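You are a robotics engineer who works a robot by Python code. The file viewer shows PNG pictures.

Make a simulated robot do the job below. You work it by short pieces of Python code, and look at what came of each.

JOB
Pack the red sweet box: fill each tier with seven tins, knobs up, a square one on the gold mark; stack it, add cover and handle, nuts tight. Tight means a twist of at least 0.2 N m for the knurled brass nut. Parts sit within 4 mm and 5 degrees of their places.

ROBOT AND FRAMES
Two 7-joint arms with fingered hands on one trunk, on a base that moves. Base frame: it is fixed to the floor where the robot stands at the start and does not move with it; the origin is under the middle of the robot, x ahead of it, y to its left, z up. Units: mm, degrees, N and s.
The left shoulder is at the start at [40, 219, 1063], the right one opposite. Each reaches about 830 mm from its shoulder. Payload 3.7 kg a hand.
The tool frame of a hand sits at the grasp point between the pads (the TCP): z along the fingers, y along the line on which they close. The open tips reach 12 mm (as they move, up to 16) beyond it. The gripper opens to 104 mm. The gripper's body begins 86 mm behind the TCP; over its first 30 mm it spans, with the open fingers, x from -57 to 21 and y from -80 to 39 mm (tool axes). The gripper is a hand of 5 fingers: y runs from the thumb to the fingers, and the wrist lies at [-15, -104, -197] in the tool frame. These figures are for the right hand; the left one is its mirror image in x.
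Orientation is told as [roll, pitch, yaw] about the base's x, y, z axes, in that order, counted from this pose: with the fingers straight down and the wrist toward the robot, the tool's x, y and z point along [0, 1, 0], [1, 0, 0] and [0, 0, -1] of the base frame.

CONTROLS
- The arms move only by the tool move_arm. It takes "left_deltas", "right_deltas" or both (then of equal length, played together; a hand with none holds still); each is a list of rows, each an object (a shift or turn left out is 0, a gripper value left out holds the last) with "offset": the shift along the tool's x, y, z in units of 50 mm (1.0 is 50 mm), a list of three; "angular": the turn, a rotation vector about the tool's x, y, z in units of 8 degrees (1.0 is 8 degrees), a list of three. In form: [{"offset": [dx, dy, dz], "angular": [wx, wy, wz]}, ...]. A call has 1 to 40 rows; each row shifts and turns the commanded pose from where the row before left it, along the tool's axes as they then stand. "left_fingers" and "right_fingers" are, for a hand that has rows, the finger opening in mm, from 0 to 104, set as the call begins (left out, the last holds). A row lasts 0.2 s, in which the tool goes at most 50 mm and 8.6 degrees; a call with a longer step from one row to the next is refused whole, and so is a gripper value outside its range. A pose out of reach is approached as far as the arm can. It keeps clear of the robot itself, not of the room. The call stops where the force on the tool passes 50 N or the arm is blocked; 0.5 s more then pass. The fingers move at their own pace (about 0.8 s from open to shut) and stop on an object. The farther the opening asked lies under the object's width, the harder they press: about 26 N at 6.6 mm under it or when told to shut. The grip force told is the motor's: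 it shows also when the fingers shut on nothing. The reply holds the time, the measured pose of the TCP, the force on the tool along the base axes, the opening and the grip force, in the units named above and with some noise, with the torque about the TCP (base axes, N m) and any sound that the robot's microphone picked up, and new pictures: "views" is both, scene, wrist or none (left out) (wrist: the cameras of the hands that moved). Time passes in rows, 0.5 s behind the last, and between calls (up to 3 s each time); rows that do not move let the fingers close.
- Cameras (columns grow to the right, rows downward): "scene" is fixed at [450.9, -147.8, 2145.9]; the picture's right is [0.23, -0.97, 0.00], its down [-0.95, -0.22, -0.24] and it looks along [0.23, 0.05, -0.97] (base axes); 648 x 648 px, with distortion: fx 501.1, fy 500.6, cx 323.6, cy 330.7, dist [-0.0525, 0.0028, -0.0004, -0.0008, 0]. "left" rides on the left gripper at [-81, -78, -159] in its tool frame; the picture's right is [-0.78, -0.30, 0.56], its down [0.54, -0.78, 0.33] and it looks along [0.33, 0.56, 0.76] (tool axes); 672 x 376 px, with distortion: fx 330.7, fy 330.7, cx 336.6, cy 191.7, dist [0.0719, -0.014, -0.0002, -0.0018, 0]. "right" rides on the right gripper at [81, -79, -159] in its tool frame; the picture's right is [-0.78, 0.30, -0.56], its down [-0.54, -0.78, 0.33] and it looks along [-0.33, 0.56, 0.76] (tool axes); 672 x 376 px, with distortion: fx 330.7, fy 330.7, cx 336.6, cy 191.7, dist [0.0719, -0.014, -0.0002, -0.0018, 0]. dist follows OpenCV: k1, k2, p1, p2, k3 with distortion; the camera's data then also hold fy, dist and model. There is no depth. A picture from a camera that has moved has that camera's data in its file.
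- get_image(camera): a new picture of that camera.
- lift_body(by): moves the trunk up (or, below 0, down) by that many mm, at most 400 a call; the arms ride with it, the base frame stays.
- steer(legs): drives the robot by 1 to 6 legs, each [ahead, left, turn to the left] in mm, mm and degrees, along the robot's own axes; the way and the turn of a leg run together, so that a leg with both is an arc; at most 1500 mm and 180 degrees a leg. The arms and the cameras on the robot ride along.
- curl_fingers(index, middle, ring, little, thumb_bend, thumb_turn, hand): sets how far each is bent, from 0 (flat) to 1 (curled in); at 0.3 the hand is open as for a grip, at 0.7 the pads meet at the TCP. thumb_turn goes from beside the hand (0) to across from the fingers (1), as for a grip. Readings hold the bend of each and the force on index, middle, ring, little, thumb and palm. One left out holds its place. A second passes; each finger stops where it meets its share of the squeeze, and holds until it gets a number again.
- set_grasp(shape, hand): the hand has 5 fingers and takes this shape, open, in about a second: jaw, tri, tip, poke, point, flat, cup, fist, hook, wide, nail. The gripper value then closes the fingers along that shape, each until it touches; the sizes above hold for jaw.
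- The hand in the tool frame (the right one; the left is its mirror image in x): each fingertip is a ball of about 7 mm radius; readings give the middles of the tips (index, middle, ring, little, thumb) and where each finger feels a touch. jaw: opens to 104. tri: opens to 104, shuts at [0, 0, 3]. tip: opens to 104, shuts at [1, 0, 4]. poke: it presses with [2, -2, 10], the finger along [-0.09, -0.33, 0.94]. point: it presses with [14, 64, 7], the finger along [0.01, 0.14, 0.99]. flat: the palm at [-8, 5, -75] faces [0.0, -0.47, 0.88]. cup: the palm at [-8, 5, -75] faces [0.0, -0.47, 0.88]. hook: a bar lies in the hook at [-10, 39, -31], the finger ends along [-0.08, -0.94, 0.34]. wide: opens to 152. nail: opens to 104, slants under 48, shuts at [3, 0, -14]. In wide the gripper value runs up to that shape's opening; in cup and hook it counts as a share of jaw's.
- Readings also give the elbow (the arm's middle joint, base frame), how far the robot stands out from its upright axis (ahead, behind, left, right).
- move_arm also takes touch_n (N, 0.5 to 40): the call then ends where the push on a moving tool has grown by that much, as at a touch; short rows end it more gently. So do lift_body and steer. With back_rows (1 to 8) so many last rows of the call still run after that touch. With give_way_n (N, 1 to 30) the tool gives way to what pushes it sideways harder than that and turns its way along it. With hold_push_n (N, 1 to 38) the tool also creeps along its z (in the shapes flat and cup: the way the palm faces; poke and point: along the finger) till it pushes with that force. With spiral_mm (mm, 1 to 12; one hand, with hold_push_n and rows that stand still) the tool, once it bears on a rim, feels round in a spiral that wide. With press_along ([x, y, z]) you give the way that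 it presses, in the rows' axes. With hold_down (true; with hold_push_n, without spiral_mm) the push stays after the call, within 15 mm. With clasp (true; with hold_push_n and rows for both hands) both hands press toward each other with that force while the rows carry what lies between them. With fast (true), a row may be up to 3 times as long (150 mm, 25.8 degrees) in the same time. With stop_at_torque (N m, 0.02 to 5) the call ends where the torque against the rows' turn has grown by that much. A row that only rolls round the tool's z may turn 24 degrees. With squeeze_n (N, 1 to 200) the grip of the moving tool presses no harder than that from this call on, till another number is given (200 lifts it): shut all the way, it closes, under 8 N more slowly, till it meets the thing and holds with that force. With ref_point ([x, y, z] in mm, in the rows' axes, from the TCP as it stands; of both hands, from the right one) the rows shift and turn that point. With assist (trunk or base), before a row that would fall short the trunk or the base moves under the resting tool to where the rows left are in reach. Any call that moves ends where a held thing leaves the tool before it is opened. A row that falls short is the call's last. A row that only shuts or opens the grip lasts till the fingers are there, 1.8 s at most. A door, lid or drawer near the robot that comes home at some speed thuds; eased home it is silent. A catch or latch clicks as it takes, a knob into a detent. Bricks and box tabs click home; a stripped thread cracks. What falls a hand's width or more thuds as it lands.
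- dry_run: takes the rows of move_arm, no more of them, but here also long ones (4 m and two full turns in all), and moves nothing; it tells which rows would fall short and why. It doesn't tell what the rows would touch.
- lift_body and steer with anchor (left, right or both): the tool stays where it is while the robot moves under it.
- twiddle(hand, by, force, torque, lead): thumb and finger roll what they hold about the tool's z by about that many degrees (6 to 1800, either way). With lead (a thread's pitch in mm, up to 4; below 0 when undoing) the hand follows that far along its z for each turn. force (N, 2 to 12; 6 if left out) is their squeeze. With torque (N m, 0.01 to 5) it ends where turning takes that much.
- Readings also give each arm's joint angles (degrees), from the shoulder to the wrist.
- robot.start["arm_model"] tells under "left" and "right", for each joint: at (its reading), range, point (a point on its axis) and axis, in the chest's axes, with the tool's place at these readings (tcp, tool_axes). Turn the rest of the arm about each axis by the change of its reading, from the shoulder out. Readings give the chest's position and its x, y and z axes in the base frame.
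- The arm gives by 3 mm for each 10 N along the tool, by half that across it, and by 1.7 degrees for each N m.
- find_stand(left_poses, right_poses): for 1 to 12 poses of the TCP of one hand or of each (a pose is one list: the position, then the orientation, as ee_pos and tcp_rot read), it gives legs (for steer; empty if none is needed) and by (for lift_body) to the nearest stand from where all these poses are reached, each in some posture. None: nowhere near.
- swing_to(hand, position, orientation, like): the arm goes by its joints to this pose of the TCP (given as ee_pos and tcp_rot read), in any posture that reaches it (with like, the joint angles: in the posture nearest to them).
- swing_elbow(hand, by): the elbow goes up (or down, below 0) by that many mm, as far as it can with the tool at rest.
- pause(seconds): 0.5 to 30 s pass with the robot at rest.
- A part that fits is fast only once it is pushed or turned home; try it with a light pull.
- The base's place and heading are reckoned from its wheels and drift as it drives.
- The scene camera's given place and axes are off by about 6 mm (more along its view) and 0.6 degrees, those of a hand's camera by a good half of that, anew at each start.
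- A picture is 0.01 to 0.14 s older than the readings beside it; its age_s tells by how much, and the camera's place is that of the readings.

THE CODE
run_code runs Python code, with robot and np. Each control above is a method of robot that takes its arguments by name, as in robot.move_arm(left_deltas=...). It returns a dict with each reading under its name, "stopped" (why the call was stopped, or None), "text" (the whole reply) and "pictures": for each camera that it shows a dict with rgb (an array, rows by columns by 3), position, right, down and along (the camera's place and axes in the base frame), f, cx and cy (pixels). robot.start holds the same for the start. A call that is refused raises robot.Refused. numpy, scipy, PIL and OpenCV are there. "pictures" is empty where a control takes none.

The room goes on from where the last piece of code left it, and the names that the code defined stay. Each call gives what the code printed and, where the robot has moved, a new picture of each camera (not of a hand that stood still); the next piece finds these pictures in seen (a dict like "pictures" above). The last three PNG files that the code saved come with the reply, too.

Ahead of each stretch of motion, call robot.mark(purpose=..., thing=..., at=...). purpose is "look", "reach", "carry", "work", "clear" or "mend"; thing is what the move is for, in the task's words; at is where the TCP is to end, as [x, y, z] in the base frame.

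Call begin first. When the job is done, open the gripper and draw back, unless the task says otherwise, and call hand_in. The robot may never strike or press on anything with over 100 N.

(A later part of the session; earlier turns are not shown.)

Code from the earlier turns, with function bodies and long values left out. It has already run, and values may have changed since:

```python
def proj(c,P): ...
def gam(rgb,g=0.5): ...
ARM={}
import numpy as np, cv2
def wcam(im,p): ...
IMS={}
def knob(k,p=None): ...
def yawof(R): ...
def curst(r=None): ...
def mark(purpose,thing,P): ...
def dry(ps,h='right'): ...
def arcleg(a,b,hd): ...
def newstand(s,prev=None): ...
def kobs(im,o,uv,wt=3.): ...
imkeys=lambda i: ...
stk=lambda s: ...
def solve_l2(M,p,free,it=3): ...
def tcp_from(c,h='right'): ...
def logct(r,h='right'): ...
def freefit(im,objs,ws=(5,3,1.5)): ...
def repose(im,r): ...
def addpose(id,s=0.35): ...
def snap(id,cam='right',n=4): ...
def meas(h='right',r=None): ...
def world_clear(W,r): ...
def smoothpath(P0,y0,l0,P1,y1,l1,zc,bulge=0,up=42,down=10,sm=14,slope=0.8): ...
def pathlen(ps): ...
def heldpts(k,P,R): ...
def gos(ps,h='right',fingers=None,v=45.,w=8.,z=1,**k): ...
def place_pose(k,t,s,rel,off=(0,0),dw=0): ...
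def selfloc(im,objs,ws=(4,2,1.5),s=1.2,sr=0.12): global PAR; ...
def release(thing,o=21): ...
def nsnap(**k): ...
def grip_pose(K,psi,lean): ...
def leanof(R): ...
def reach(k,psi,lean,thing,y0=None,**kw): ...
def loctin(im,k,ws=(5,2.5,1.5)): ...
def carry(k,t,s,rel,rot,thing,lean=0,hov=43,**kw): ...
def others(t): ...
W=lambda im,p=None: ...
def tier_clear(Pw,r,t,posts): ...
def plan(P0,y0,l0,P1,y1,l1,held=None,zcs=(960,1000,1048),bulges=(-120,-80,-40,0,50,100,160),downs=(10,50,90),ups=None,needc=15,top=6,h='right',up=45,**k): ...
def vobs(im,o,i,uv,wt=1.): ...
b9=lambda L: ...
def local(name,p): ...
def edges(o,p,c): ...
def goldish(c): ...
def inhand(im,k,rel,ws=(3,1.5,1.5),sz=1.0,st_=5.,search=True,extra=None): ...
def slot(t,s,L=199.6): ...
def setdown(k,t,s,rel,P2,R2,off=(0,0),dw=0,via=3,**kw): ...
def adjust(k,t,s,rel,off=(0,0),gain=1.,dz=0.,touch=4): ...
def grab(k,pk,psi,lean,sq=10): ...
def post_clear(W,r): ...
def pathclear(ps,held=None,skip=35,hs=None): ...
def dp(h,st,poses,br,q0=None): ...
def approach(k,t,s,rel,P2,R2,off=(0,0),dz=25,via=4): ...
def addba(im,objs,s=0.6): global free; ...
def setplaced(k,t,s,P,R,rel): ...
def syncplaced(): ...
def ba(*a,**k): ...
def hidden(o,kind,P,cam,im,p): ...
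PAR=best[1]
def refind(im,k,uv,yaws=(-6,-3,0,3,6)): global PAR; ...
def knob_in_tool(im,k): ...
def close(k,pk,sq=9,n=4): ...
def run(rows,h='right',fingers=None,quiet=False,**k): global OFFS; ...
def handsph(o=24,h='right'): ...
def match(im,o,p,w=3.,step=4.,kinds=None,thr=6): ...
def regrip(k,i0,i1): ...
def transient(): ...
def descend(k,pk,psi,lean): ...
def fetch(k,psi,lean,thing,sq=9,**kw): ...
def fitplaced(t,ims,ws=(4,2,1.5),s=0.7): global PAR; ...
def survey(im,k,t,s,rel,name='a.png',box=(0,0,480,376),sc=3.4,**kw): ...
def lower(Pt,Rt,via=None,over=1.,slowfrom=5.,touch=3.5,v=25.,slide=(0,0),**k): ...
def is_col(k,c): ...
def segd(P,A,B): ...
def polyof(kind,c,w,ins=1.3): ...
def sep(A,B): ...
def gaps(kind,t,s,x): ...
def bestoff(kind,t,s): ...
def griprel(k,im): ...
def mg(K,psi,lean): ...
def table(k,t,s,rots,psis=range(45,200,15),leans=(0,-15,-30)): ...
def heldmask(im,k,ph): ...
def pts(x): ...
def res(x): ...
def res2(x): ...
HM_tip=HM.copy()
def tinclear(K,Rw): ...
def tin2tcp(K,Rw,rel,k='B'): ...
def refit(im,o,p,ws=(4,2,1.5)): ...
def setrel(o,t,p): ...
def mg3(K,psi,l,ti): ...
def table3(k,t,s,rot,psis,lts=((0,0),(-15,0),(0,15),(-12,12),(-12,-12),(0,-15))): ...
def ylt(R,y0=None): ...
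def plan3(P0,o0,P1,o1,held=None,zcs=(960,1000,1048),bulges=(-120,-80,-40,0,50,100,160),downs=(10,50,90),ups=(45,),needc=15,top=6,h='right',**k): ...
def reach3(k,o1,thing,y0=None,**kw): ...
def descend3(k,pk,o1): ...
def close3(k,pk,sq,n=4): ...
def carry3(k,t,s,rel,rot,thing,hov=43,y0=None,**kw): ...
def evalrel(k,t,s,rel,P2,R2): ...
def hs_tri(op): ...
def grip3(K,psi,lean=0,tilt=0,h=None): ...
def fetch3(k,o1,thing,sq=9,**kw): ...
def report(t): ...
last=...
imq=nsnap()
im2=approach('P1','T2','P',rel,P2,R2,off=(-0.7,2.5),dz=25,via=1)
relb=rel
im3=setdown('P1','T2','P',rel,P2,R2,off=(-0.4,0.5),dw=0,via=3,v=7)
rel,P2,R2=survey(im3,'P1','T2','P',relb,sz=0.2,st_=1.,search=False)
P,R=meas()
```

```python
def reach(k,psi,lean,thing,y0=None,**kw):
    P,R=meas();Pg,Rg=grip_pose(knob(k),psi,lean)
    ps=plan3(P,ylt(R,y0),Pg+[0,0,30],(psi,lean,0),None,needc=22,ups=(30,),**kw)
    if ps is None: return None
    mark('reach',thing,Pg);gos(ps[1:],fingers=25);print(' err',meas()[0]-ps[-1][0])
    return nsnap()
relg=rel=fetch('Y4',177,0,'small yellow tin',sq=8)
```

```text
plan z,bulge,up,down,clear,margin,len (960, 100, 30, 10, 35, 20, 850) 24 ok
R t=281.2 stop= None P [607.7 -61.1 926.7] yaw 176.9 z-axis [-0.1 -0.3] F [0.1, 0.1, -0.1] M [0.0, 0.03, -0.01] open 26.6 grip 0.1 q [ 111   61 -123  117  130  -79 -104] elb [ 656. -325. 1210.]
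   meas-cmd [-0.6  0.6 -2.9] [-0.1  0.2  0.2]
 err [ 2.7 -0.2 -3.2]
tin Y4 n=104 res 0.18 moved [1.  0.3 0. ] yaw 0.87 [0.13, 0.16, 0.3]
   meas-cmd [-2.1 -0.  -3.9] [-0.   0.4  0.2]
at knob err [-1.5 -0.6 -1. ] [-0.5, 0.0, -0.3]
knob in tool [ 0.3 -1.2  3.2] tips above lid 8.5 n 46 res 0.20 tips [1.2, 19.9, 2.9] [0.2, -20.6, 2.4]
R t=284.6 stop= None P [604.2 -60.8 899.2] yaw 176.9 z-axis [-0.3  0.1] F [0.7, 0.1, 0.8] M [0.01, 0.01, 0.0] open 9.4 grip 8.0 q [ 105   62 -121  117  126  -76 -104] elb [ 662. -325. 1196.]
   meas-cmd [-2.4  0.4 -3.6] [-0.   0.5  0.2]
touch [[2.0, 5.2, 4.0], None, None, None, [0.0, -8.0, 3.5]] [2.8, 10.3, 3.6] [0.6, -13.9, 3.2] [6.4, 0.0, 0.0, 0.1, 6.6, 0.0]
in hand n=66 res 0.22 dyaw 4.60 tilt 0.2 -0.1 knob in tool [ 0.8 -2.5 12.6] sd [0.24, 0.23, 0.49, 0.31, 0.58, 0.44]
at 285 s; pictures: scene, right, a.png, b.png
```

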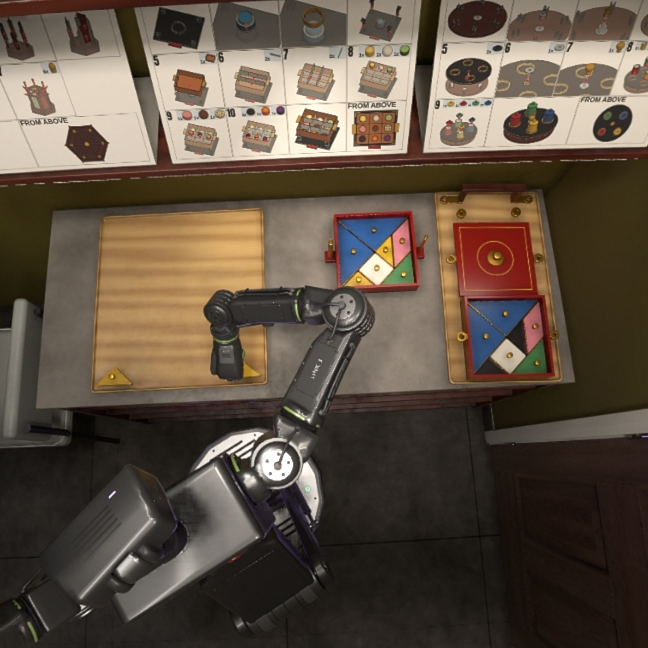

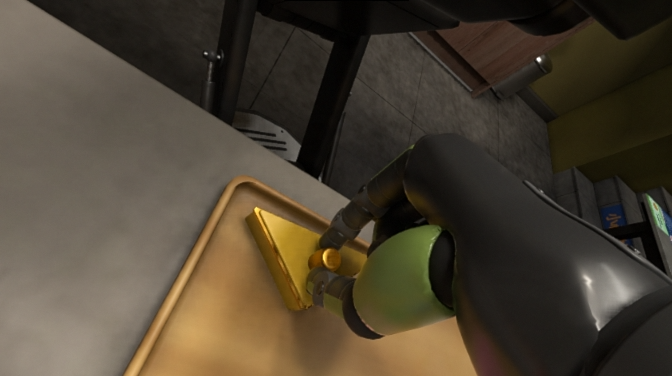

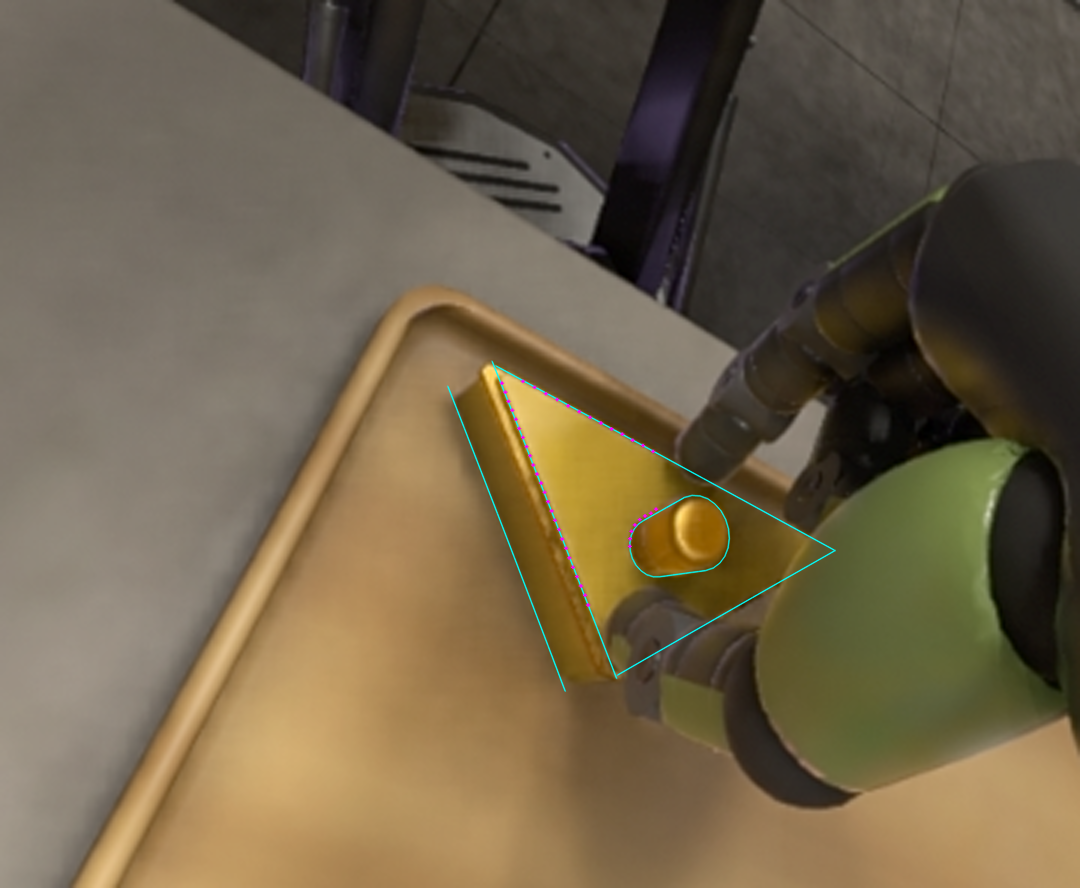

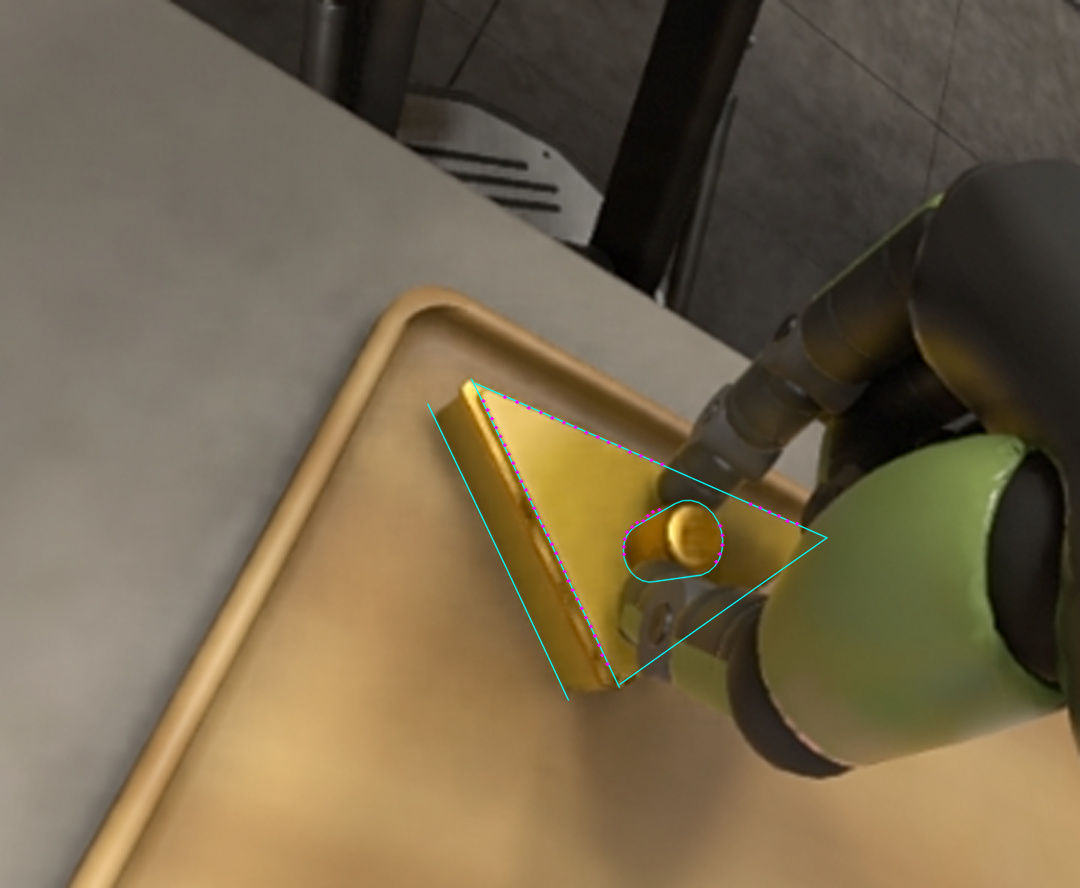

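```python
imp=carry3('Y4','T2','Ymid',rel,-275,'small yellow tin',hov=36,needc=20,y0=177)
if imp is not None:
    imp['notbot']=False;rel,P2,R2=survey(imp,'Y4','T2','Ymid',relg,sz=0.25,st_=2,search=False);x=bestoff('Y','T2','Ymid')
```

```text
plan z,bulge,up,down,clear,margin,len (1000, 100, 45, 10, 54, 17, 846) 34 ok
R t=294.3 stop= None P [ 665.7 -782.9  948. ] yaw -99.9 z-axis [ 0.2 -0.3] F [0.1, 0.3, -0.4] M [0.02, -0.03, 0.03] open 10.9 grip 8.1 q [113 113 -92  46  38 -79  63] elb [ 449. -480. 1121.]
   meas-cmd [ 0.5  1.6 -3.9] [-0.1  0.1  0.1]
 err [0.7 1.1 0.2] [7.1, 0.0, 0.0, 0.0, 7.1, 0.0] [[1.3, 6.1, 4.3], None, None, None, [0.9, -8.4, 3.0]]
in hand n=78 res 0.24 dyaw -3.28 tilt 2.3 -0.5 knob in tool [ 1.2 -2.9 12.4] sd [0.16, 0.15, 0.24, 0.54, 0.78, 0.84]
selfloc n=320 res 0.59 dTCP [-0.  -1.3  0.8] drot [-0.02, 0.03, -0.12] sd [0.32, 0.38, 0.26]
knob - slot [ 1.3  0.1 43.3] yaw err -3.49 tilt [ 2.3 -0.5]
best offset [ 0.3 -0.3  0.4] gaps [2.7 2.6 6.  2.5]
at 294 s; pictures: scene, right, a.png
```

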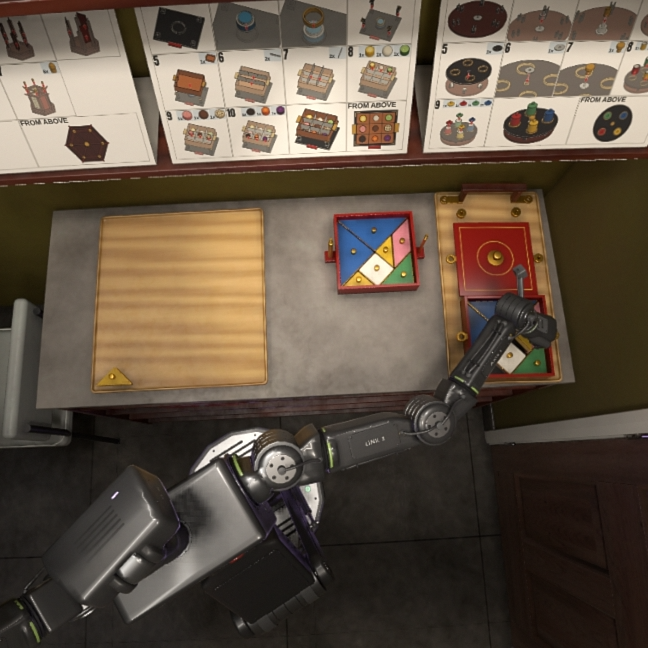

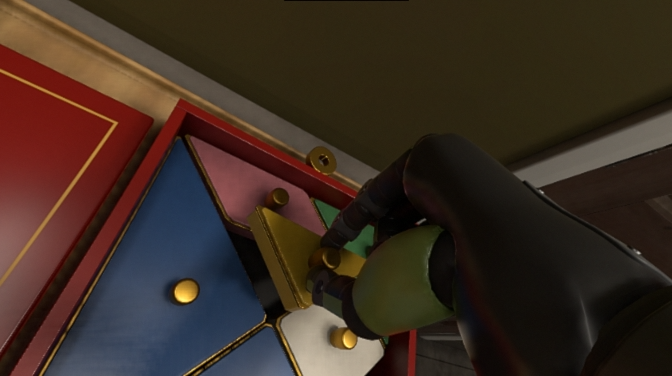

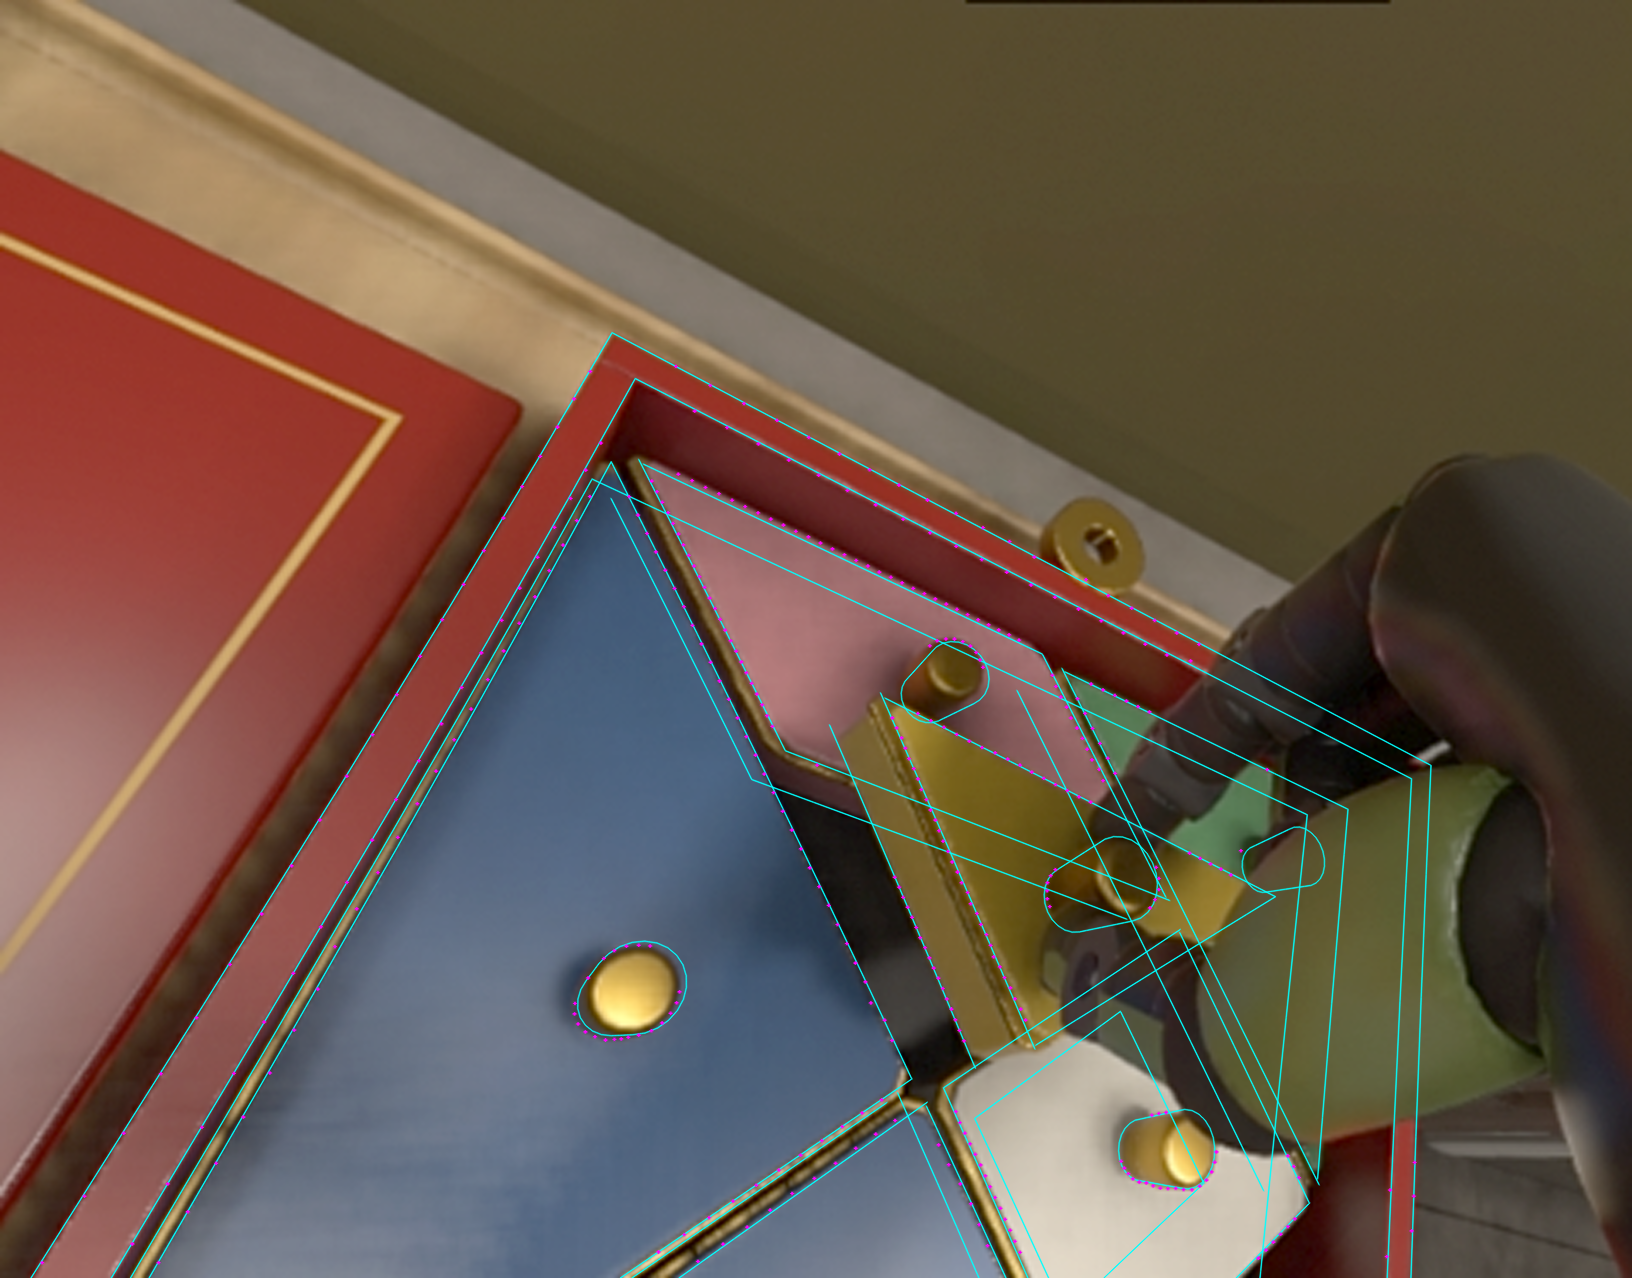

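```python
relb=rel
im2=approach('Y4','T2','Ymid',rel,P2,R2,off=(0.3,-0.3),dz=24,via=6);im2['notbot']=False;print(last['right_finger forces'],last['right_opening'])
rel,P2,R2=survey(im2,'Y4','T2','Ymid',relb,sz=0.2,st_=1.5,search=False,box=(150,100,450,376),sc=5)
```

```text
to [ -0.7  -0.  -19.1] turn 4.2 hand clear at end 37.3
R t=295.7 stop= None P [ 663.6 -783.8  930.7] yaw -96.4 z-axis [ 0.  -2.4] F [-0.1, -0.1, -0.6] M [0.02, 0.01, 0.04] open 10.9 grip 8.1 q [114 116 -97  50  37 -75  64] elb [ 439. -479. 1110.]
   meas-cmd [-0.9  0.7 -2.1] [0.2 0.  0.1]
 at [-1.4 -0.9  1.8]
[7.1, 0.0, 0.0, 0.0, 7.1, 0.0] 10.9
in hand n=63 res 0.22 dyaw -0.05 tilt 0.9 -0.3 knob in tool [ 1.3 -2.8 12.3] sd [0.23, 0.13, 0.2, 0.66, 0.61, 1.19]
selfloc n=310 res 0.61 dTCP [ 0.9 -0.9 -0.1] drot [0.07, -0.01, -0.09] sd [0.29, 0.34, 0.26]
knob - slot [-0.  -0.7 25. ] yaw err -0.01 tilt [ 1.  -0.3]
at 296 s; pictures: scene, right, a.png
```

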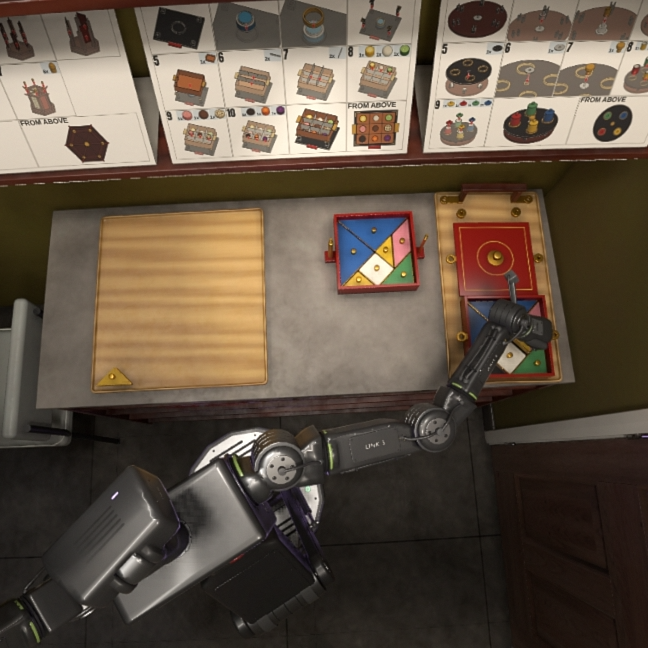

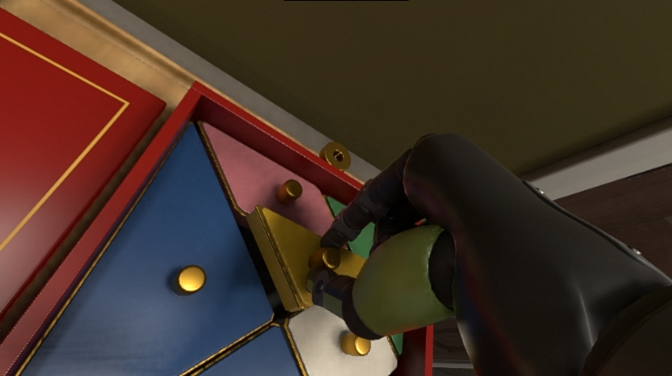

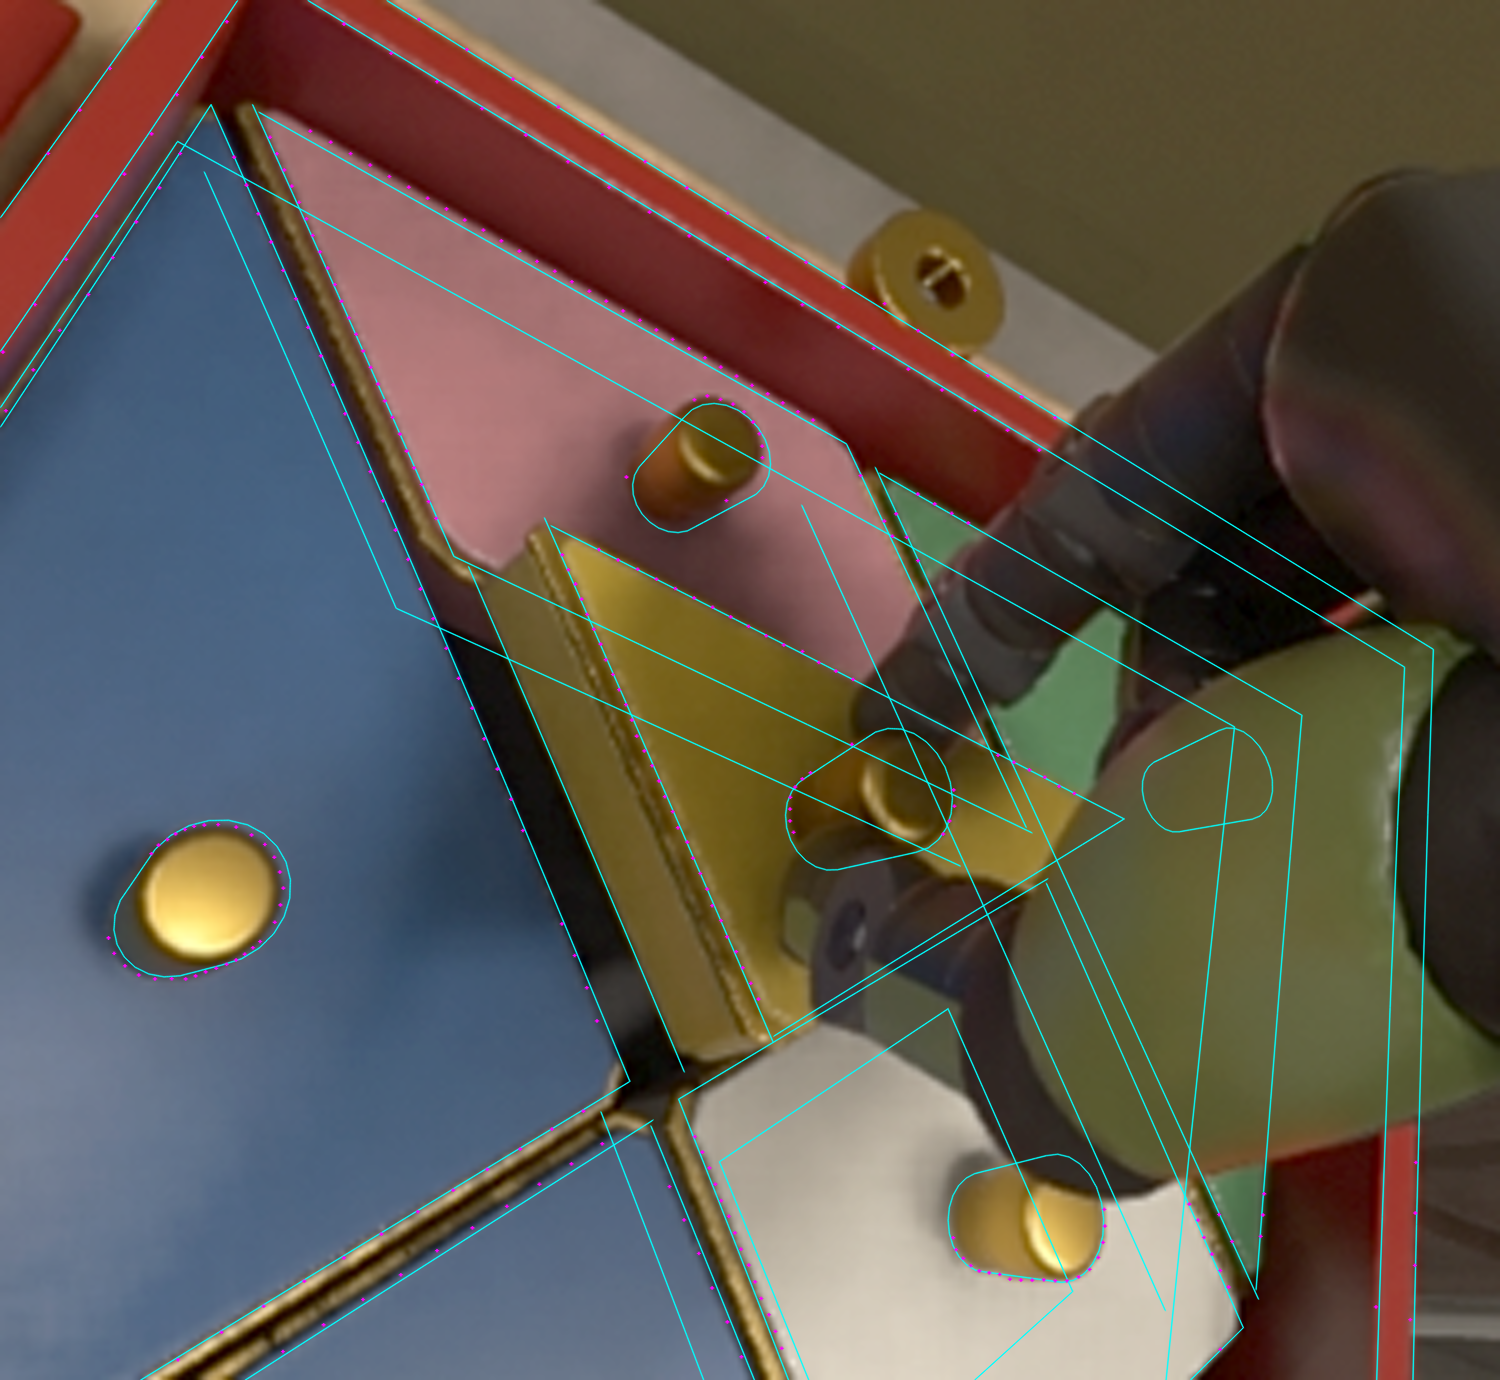

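```python
relb=rel
im3=setdown('Y4','T2','Ymid',rel,P2,R2,off=(0.4,-0.4),dw=0.3,via=1,v=8);im3['notbot']=True
rel,P2,R2=survey(im3,'Y4','T2','Ymid',relb,sz=0.2,st_=1.,search=False,box=(150,100,450,376),sc=5)
```

```text
to [  0.5   0.5 -24.9] turn 1.1 hand clear 37.8
R t=297.9 stop= None P [ 664.6 -781.9  904.9] yaw -96.0 z-axis [-0.6 -3.6] F [0.7, 0.2, 1.3] M [0.0, 0.01, 0.03] open 11.0 grip 7.6 q [ 117  117 -104   50   37  -72   67] elb [ 437. -480. 1101.]
   meas-cmd [-0.4  2.2 -2. ] [0.  0.4 0.1]
 at [ 0.5  1.4 -0.9] [7.7, 0.0, 0.1, 0.0, 7.2, 0.0]
in hand n=60 res 0.16 dyaw 0.30 tilt -0.1 0.3 knob in tool [ 1.2 -2.5 12.3] sd [0.21, 0.14, 0.2, 0.52, 0.56, 0.9]
selfloc n=330 res 0.62 dTCP [ 1.5 -1.5  0.3] drot [-0.03, -0.11, -0.15] sd [0.23, 0.28, 0.25]
knob - slot [ 1.2  0.  -0.4] yaw err 0.60 tilt [-0.2  0.2]
at 298 s; pictures: scene, right, a.png
```

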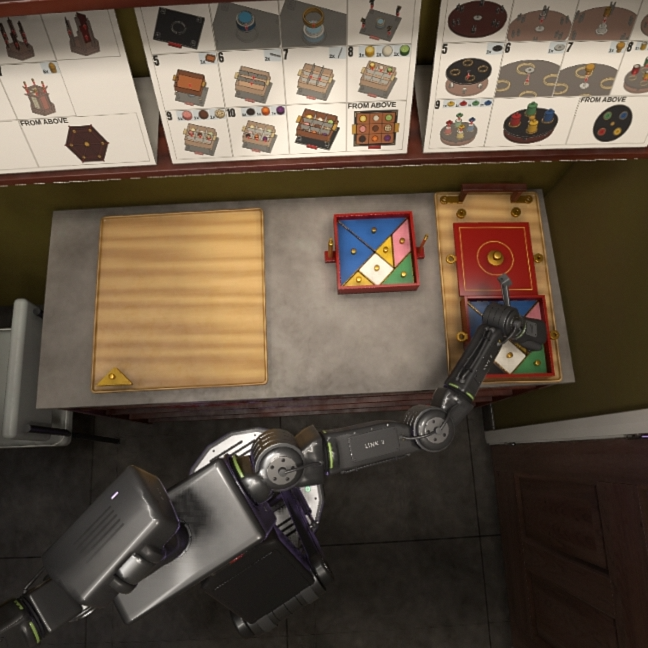

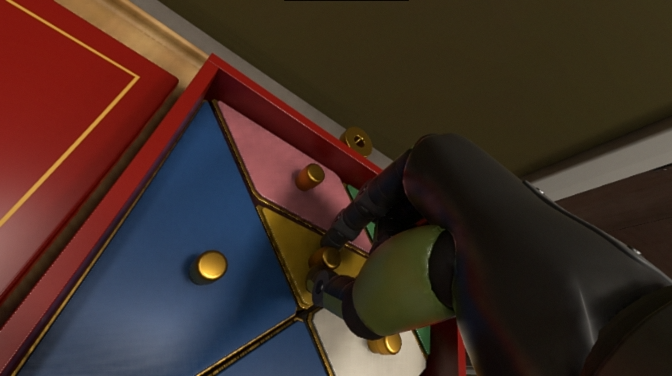

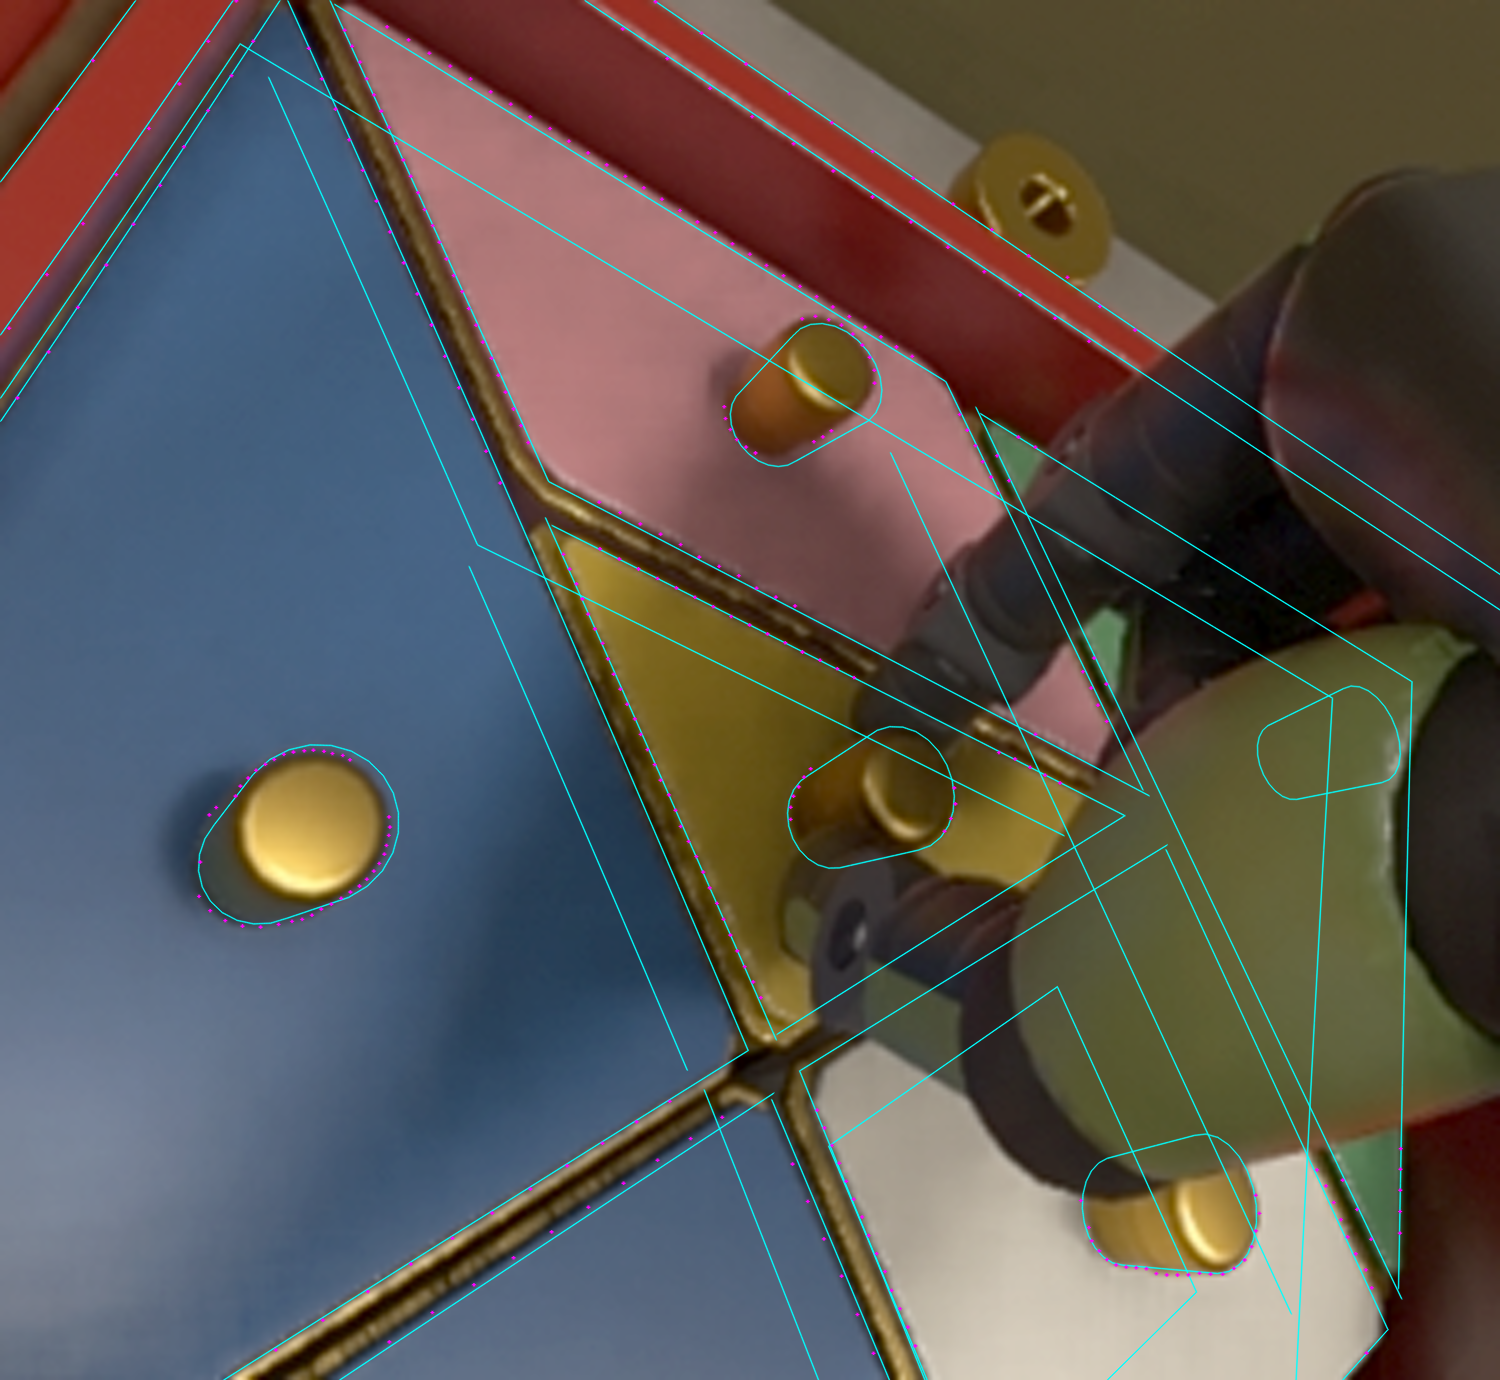

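```python
setplaced('Y4','T2','Ymid',P2,R2,rel);release('small yellow tin',17);report('T2')
print(type(IMS),len(IMS))
def vis(X,im):
    c=wcam(im,PAR);uv=proj(c,np.array([X],float))[0];d=(np.array(X)-c['position'])@c['along']
    ok=d>20 and 5<uv[0]<667 and 5<uv[1]<371 and not(im['cam']=='right' and HM_tip[int(uv[1]),int(uv[0])])
    return (uv.round(),round(float(np.linalg.norm(np.array(X)-c['position'])))) if ok else None
for nm,X in (('postL',(915.5,-303,975)),('postR',(917,-545,975)),('eyeL',(669,-631,905)),('eyeR',(664,-874,905)),('nutL',(1028,-677,872)),('nutR',(1027,-833,872)),('hL',(1068,-634,872)),('hR',(1068,-875,872))):
    print(nm,[(k,vis(X,im)[1]) for k,im in IMS.items() if im['cam']=='right' and vis(X,im)])
```

```text
meas-cmd [-0.4  1.1 -2.5] [0.1 0.4 0.1]
open 15.4 [-0.3, 0.1, 2.3]
T2 Bfar B3_p [ 0.5 -0.7] 0.2
T2 W W2_p [ 0.2 -0.1] -0.9
T2 Bleft B1_p [-0.3 -0.7] 0.2
T2 G G1_p [-0.6  1.2] -0.0
T2 P P1_p [-0.9 -0.3] 0.4
T2 Ymid Y4_p [1.2 0. ] 0.6
<class 'dict'> 95
postL [('R0', 649), ('R6', 158), ('R18', 164), ('R19', 140), ('R20', 122), ('R37', 592), ('R38', 592), ('R39', 592)]
postR [('R0', 750), ('R7', 254), ('R25', 223), ('R26', 202), ('R37', 807), ('R38', 808), ('R39', 808)]
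eyeL [('R47', 194), ('R48', 163), ('R58', 182), ('R60', 164), ('R65', 203), ('R66', 203), ('R67', 192), ('R68', 172), ('R69', 171), ('R78', 177), ('R79', 176)]
eyeR [('R58', 294), ('R59', 282), ('R60', 284), ('R73', 249), ('R74', 249), ('R75', 246), ('R76', 246), ('R77', 242), ('R78', 227), ('R79', 228), ('R83', 257), ('R84', 257), ('R90', 271), ('R91', 261), ('R92', 247)]
nutL [('R0', 949), ('R6', 474), ('R7', 444), ('R13', 431), ('R14', 412), ('R15', 409), ('R25', 415), ('R26', 392), ('R37', 986), ('R38', 984), ('R39', 984)]
nutR [('R6', 602), ('R7', 578), ('R13', 567), ('R14', 553), ('R15', 551), ('R25', 544), ('R26', 526), ('R37', 1126), ('R38', 1125), ('R39', 1125), ('R65', 535), ('R66', 535), ('R67', 522)]
hL [('R0', 952), ('R6', 460), ('R7', 429), ('R13', 400), ('R14', 383), ('R15', 379), ('R25', 400), ('R37', 966), ('R38', 965), ('R39', 965), ('R59', 468)]
hR [('R6', 651), ('R7', 629), ('R13', 608), ('R14', 598), ('R15', 595), ('R25', 593), ('R26', 577), ('R37', 1179), ('R38', 1179), ('R39', 1179), ('R65', 589), ('R66', 589), ('R67', 575), ('R90', 419), ('R91', 416)]
at 299 s; pictures: scene, right
```

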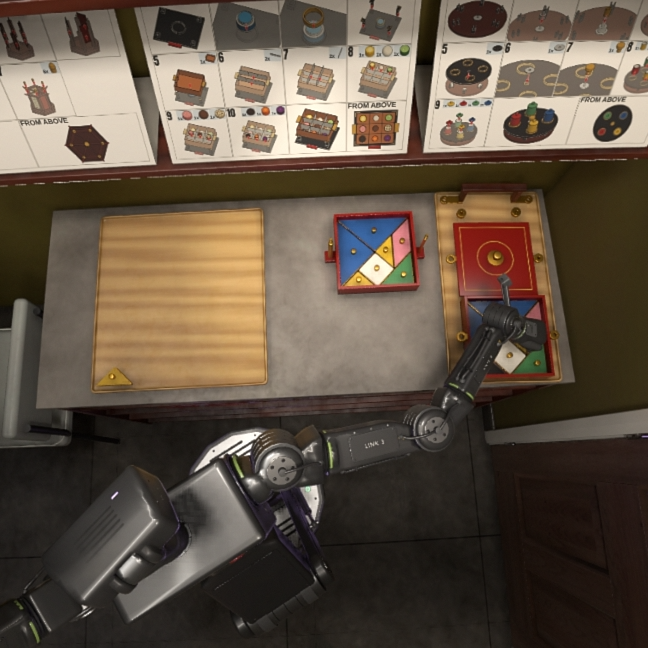

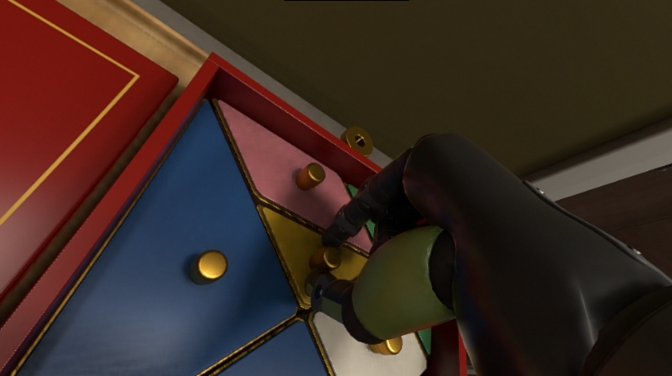

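```python
from PIL import Image,ImageDraw
def sheet(items,name,half=60,s=4,g=0.7,cols=4):
    T=[]
    for id_,X in items:
        im=IMS[id_];uv=proj(wcam(im,PAR),np.array([X],float))[0];x0,y0=int(uv[0]-half),int(uv[1]-half)
        a=Image.fromarray(gam(im['c']['rgb'],g)).crop((x0,y0,x0+2*half,y0+2*half)).resize((2*half*s,)*2,Image.BICUBIC);ImageDraw.Draw(a).text((3,3),'%s %d %d'%(id_,x0,y0),fill=(0,255,255));T.append(a)
    w=2*half*s;S=Image.new('RGB',(w*min(cols,len(T)),w*((len(T)+cols-1)//cols)))
    for i,a in enumerate(T): S.paste(a,((i%cols)*w,(i//cols)*w))
    S.save(name)
sheet([(k,(915.5,-303,950)) for k in('R6','R18','R19','R20')],'a.png',half=130,s=3,cols=2)
sheet([(k,(917,-545,950)) for k in('R7','R25','R26','R13')],'b.png',half=90,s=4,cols=2)
```

```text
at 299 s; pictures: a.png, b.png
```

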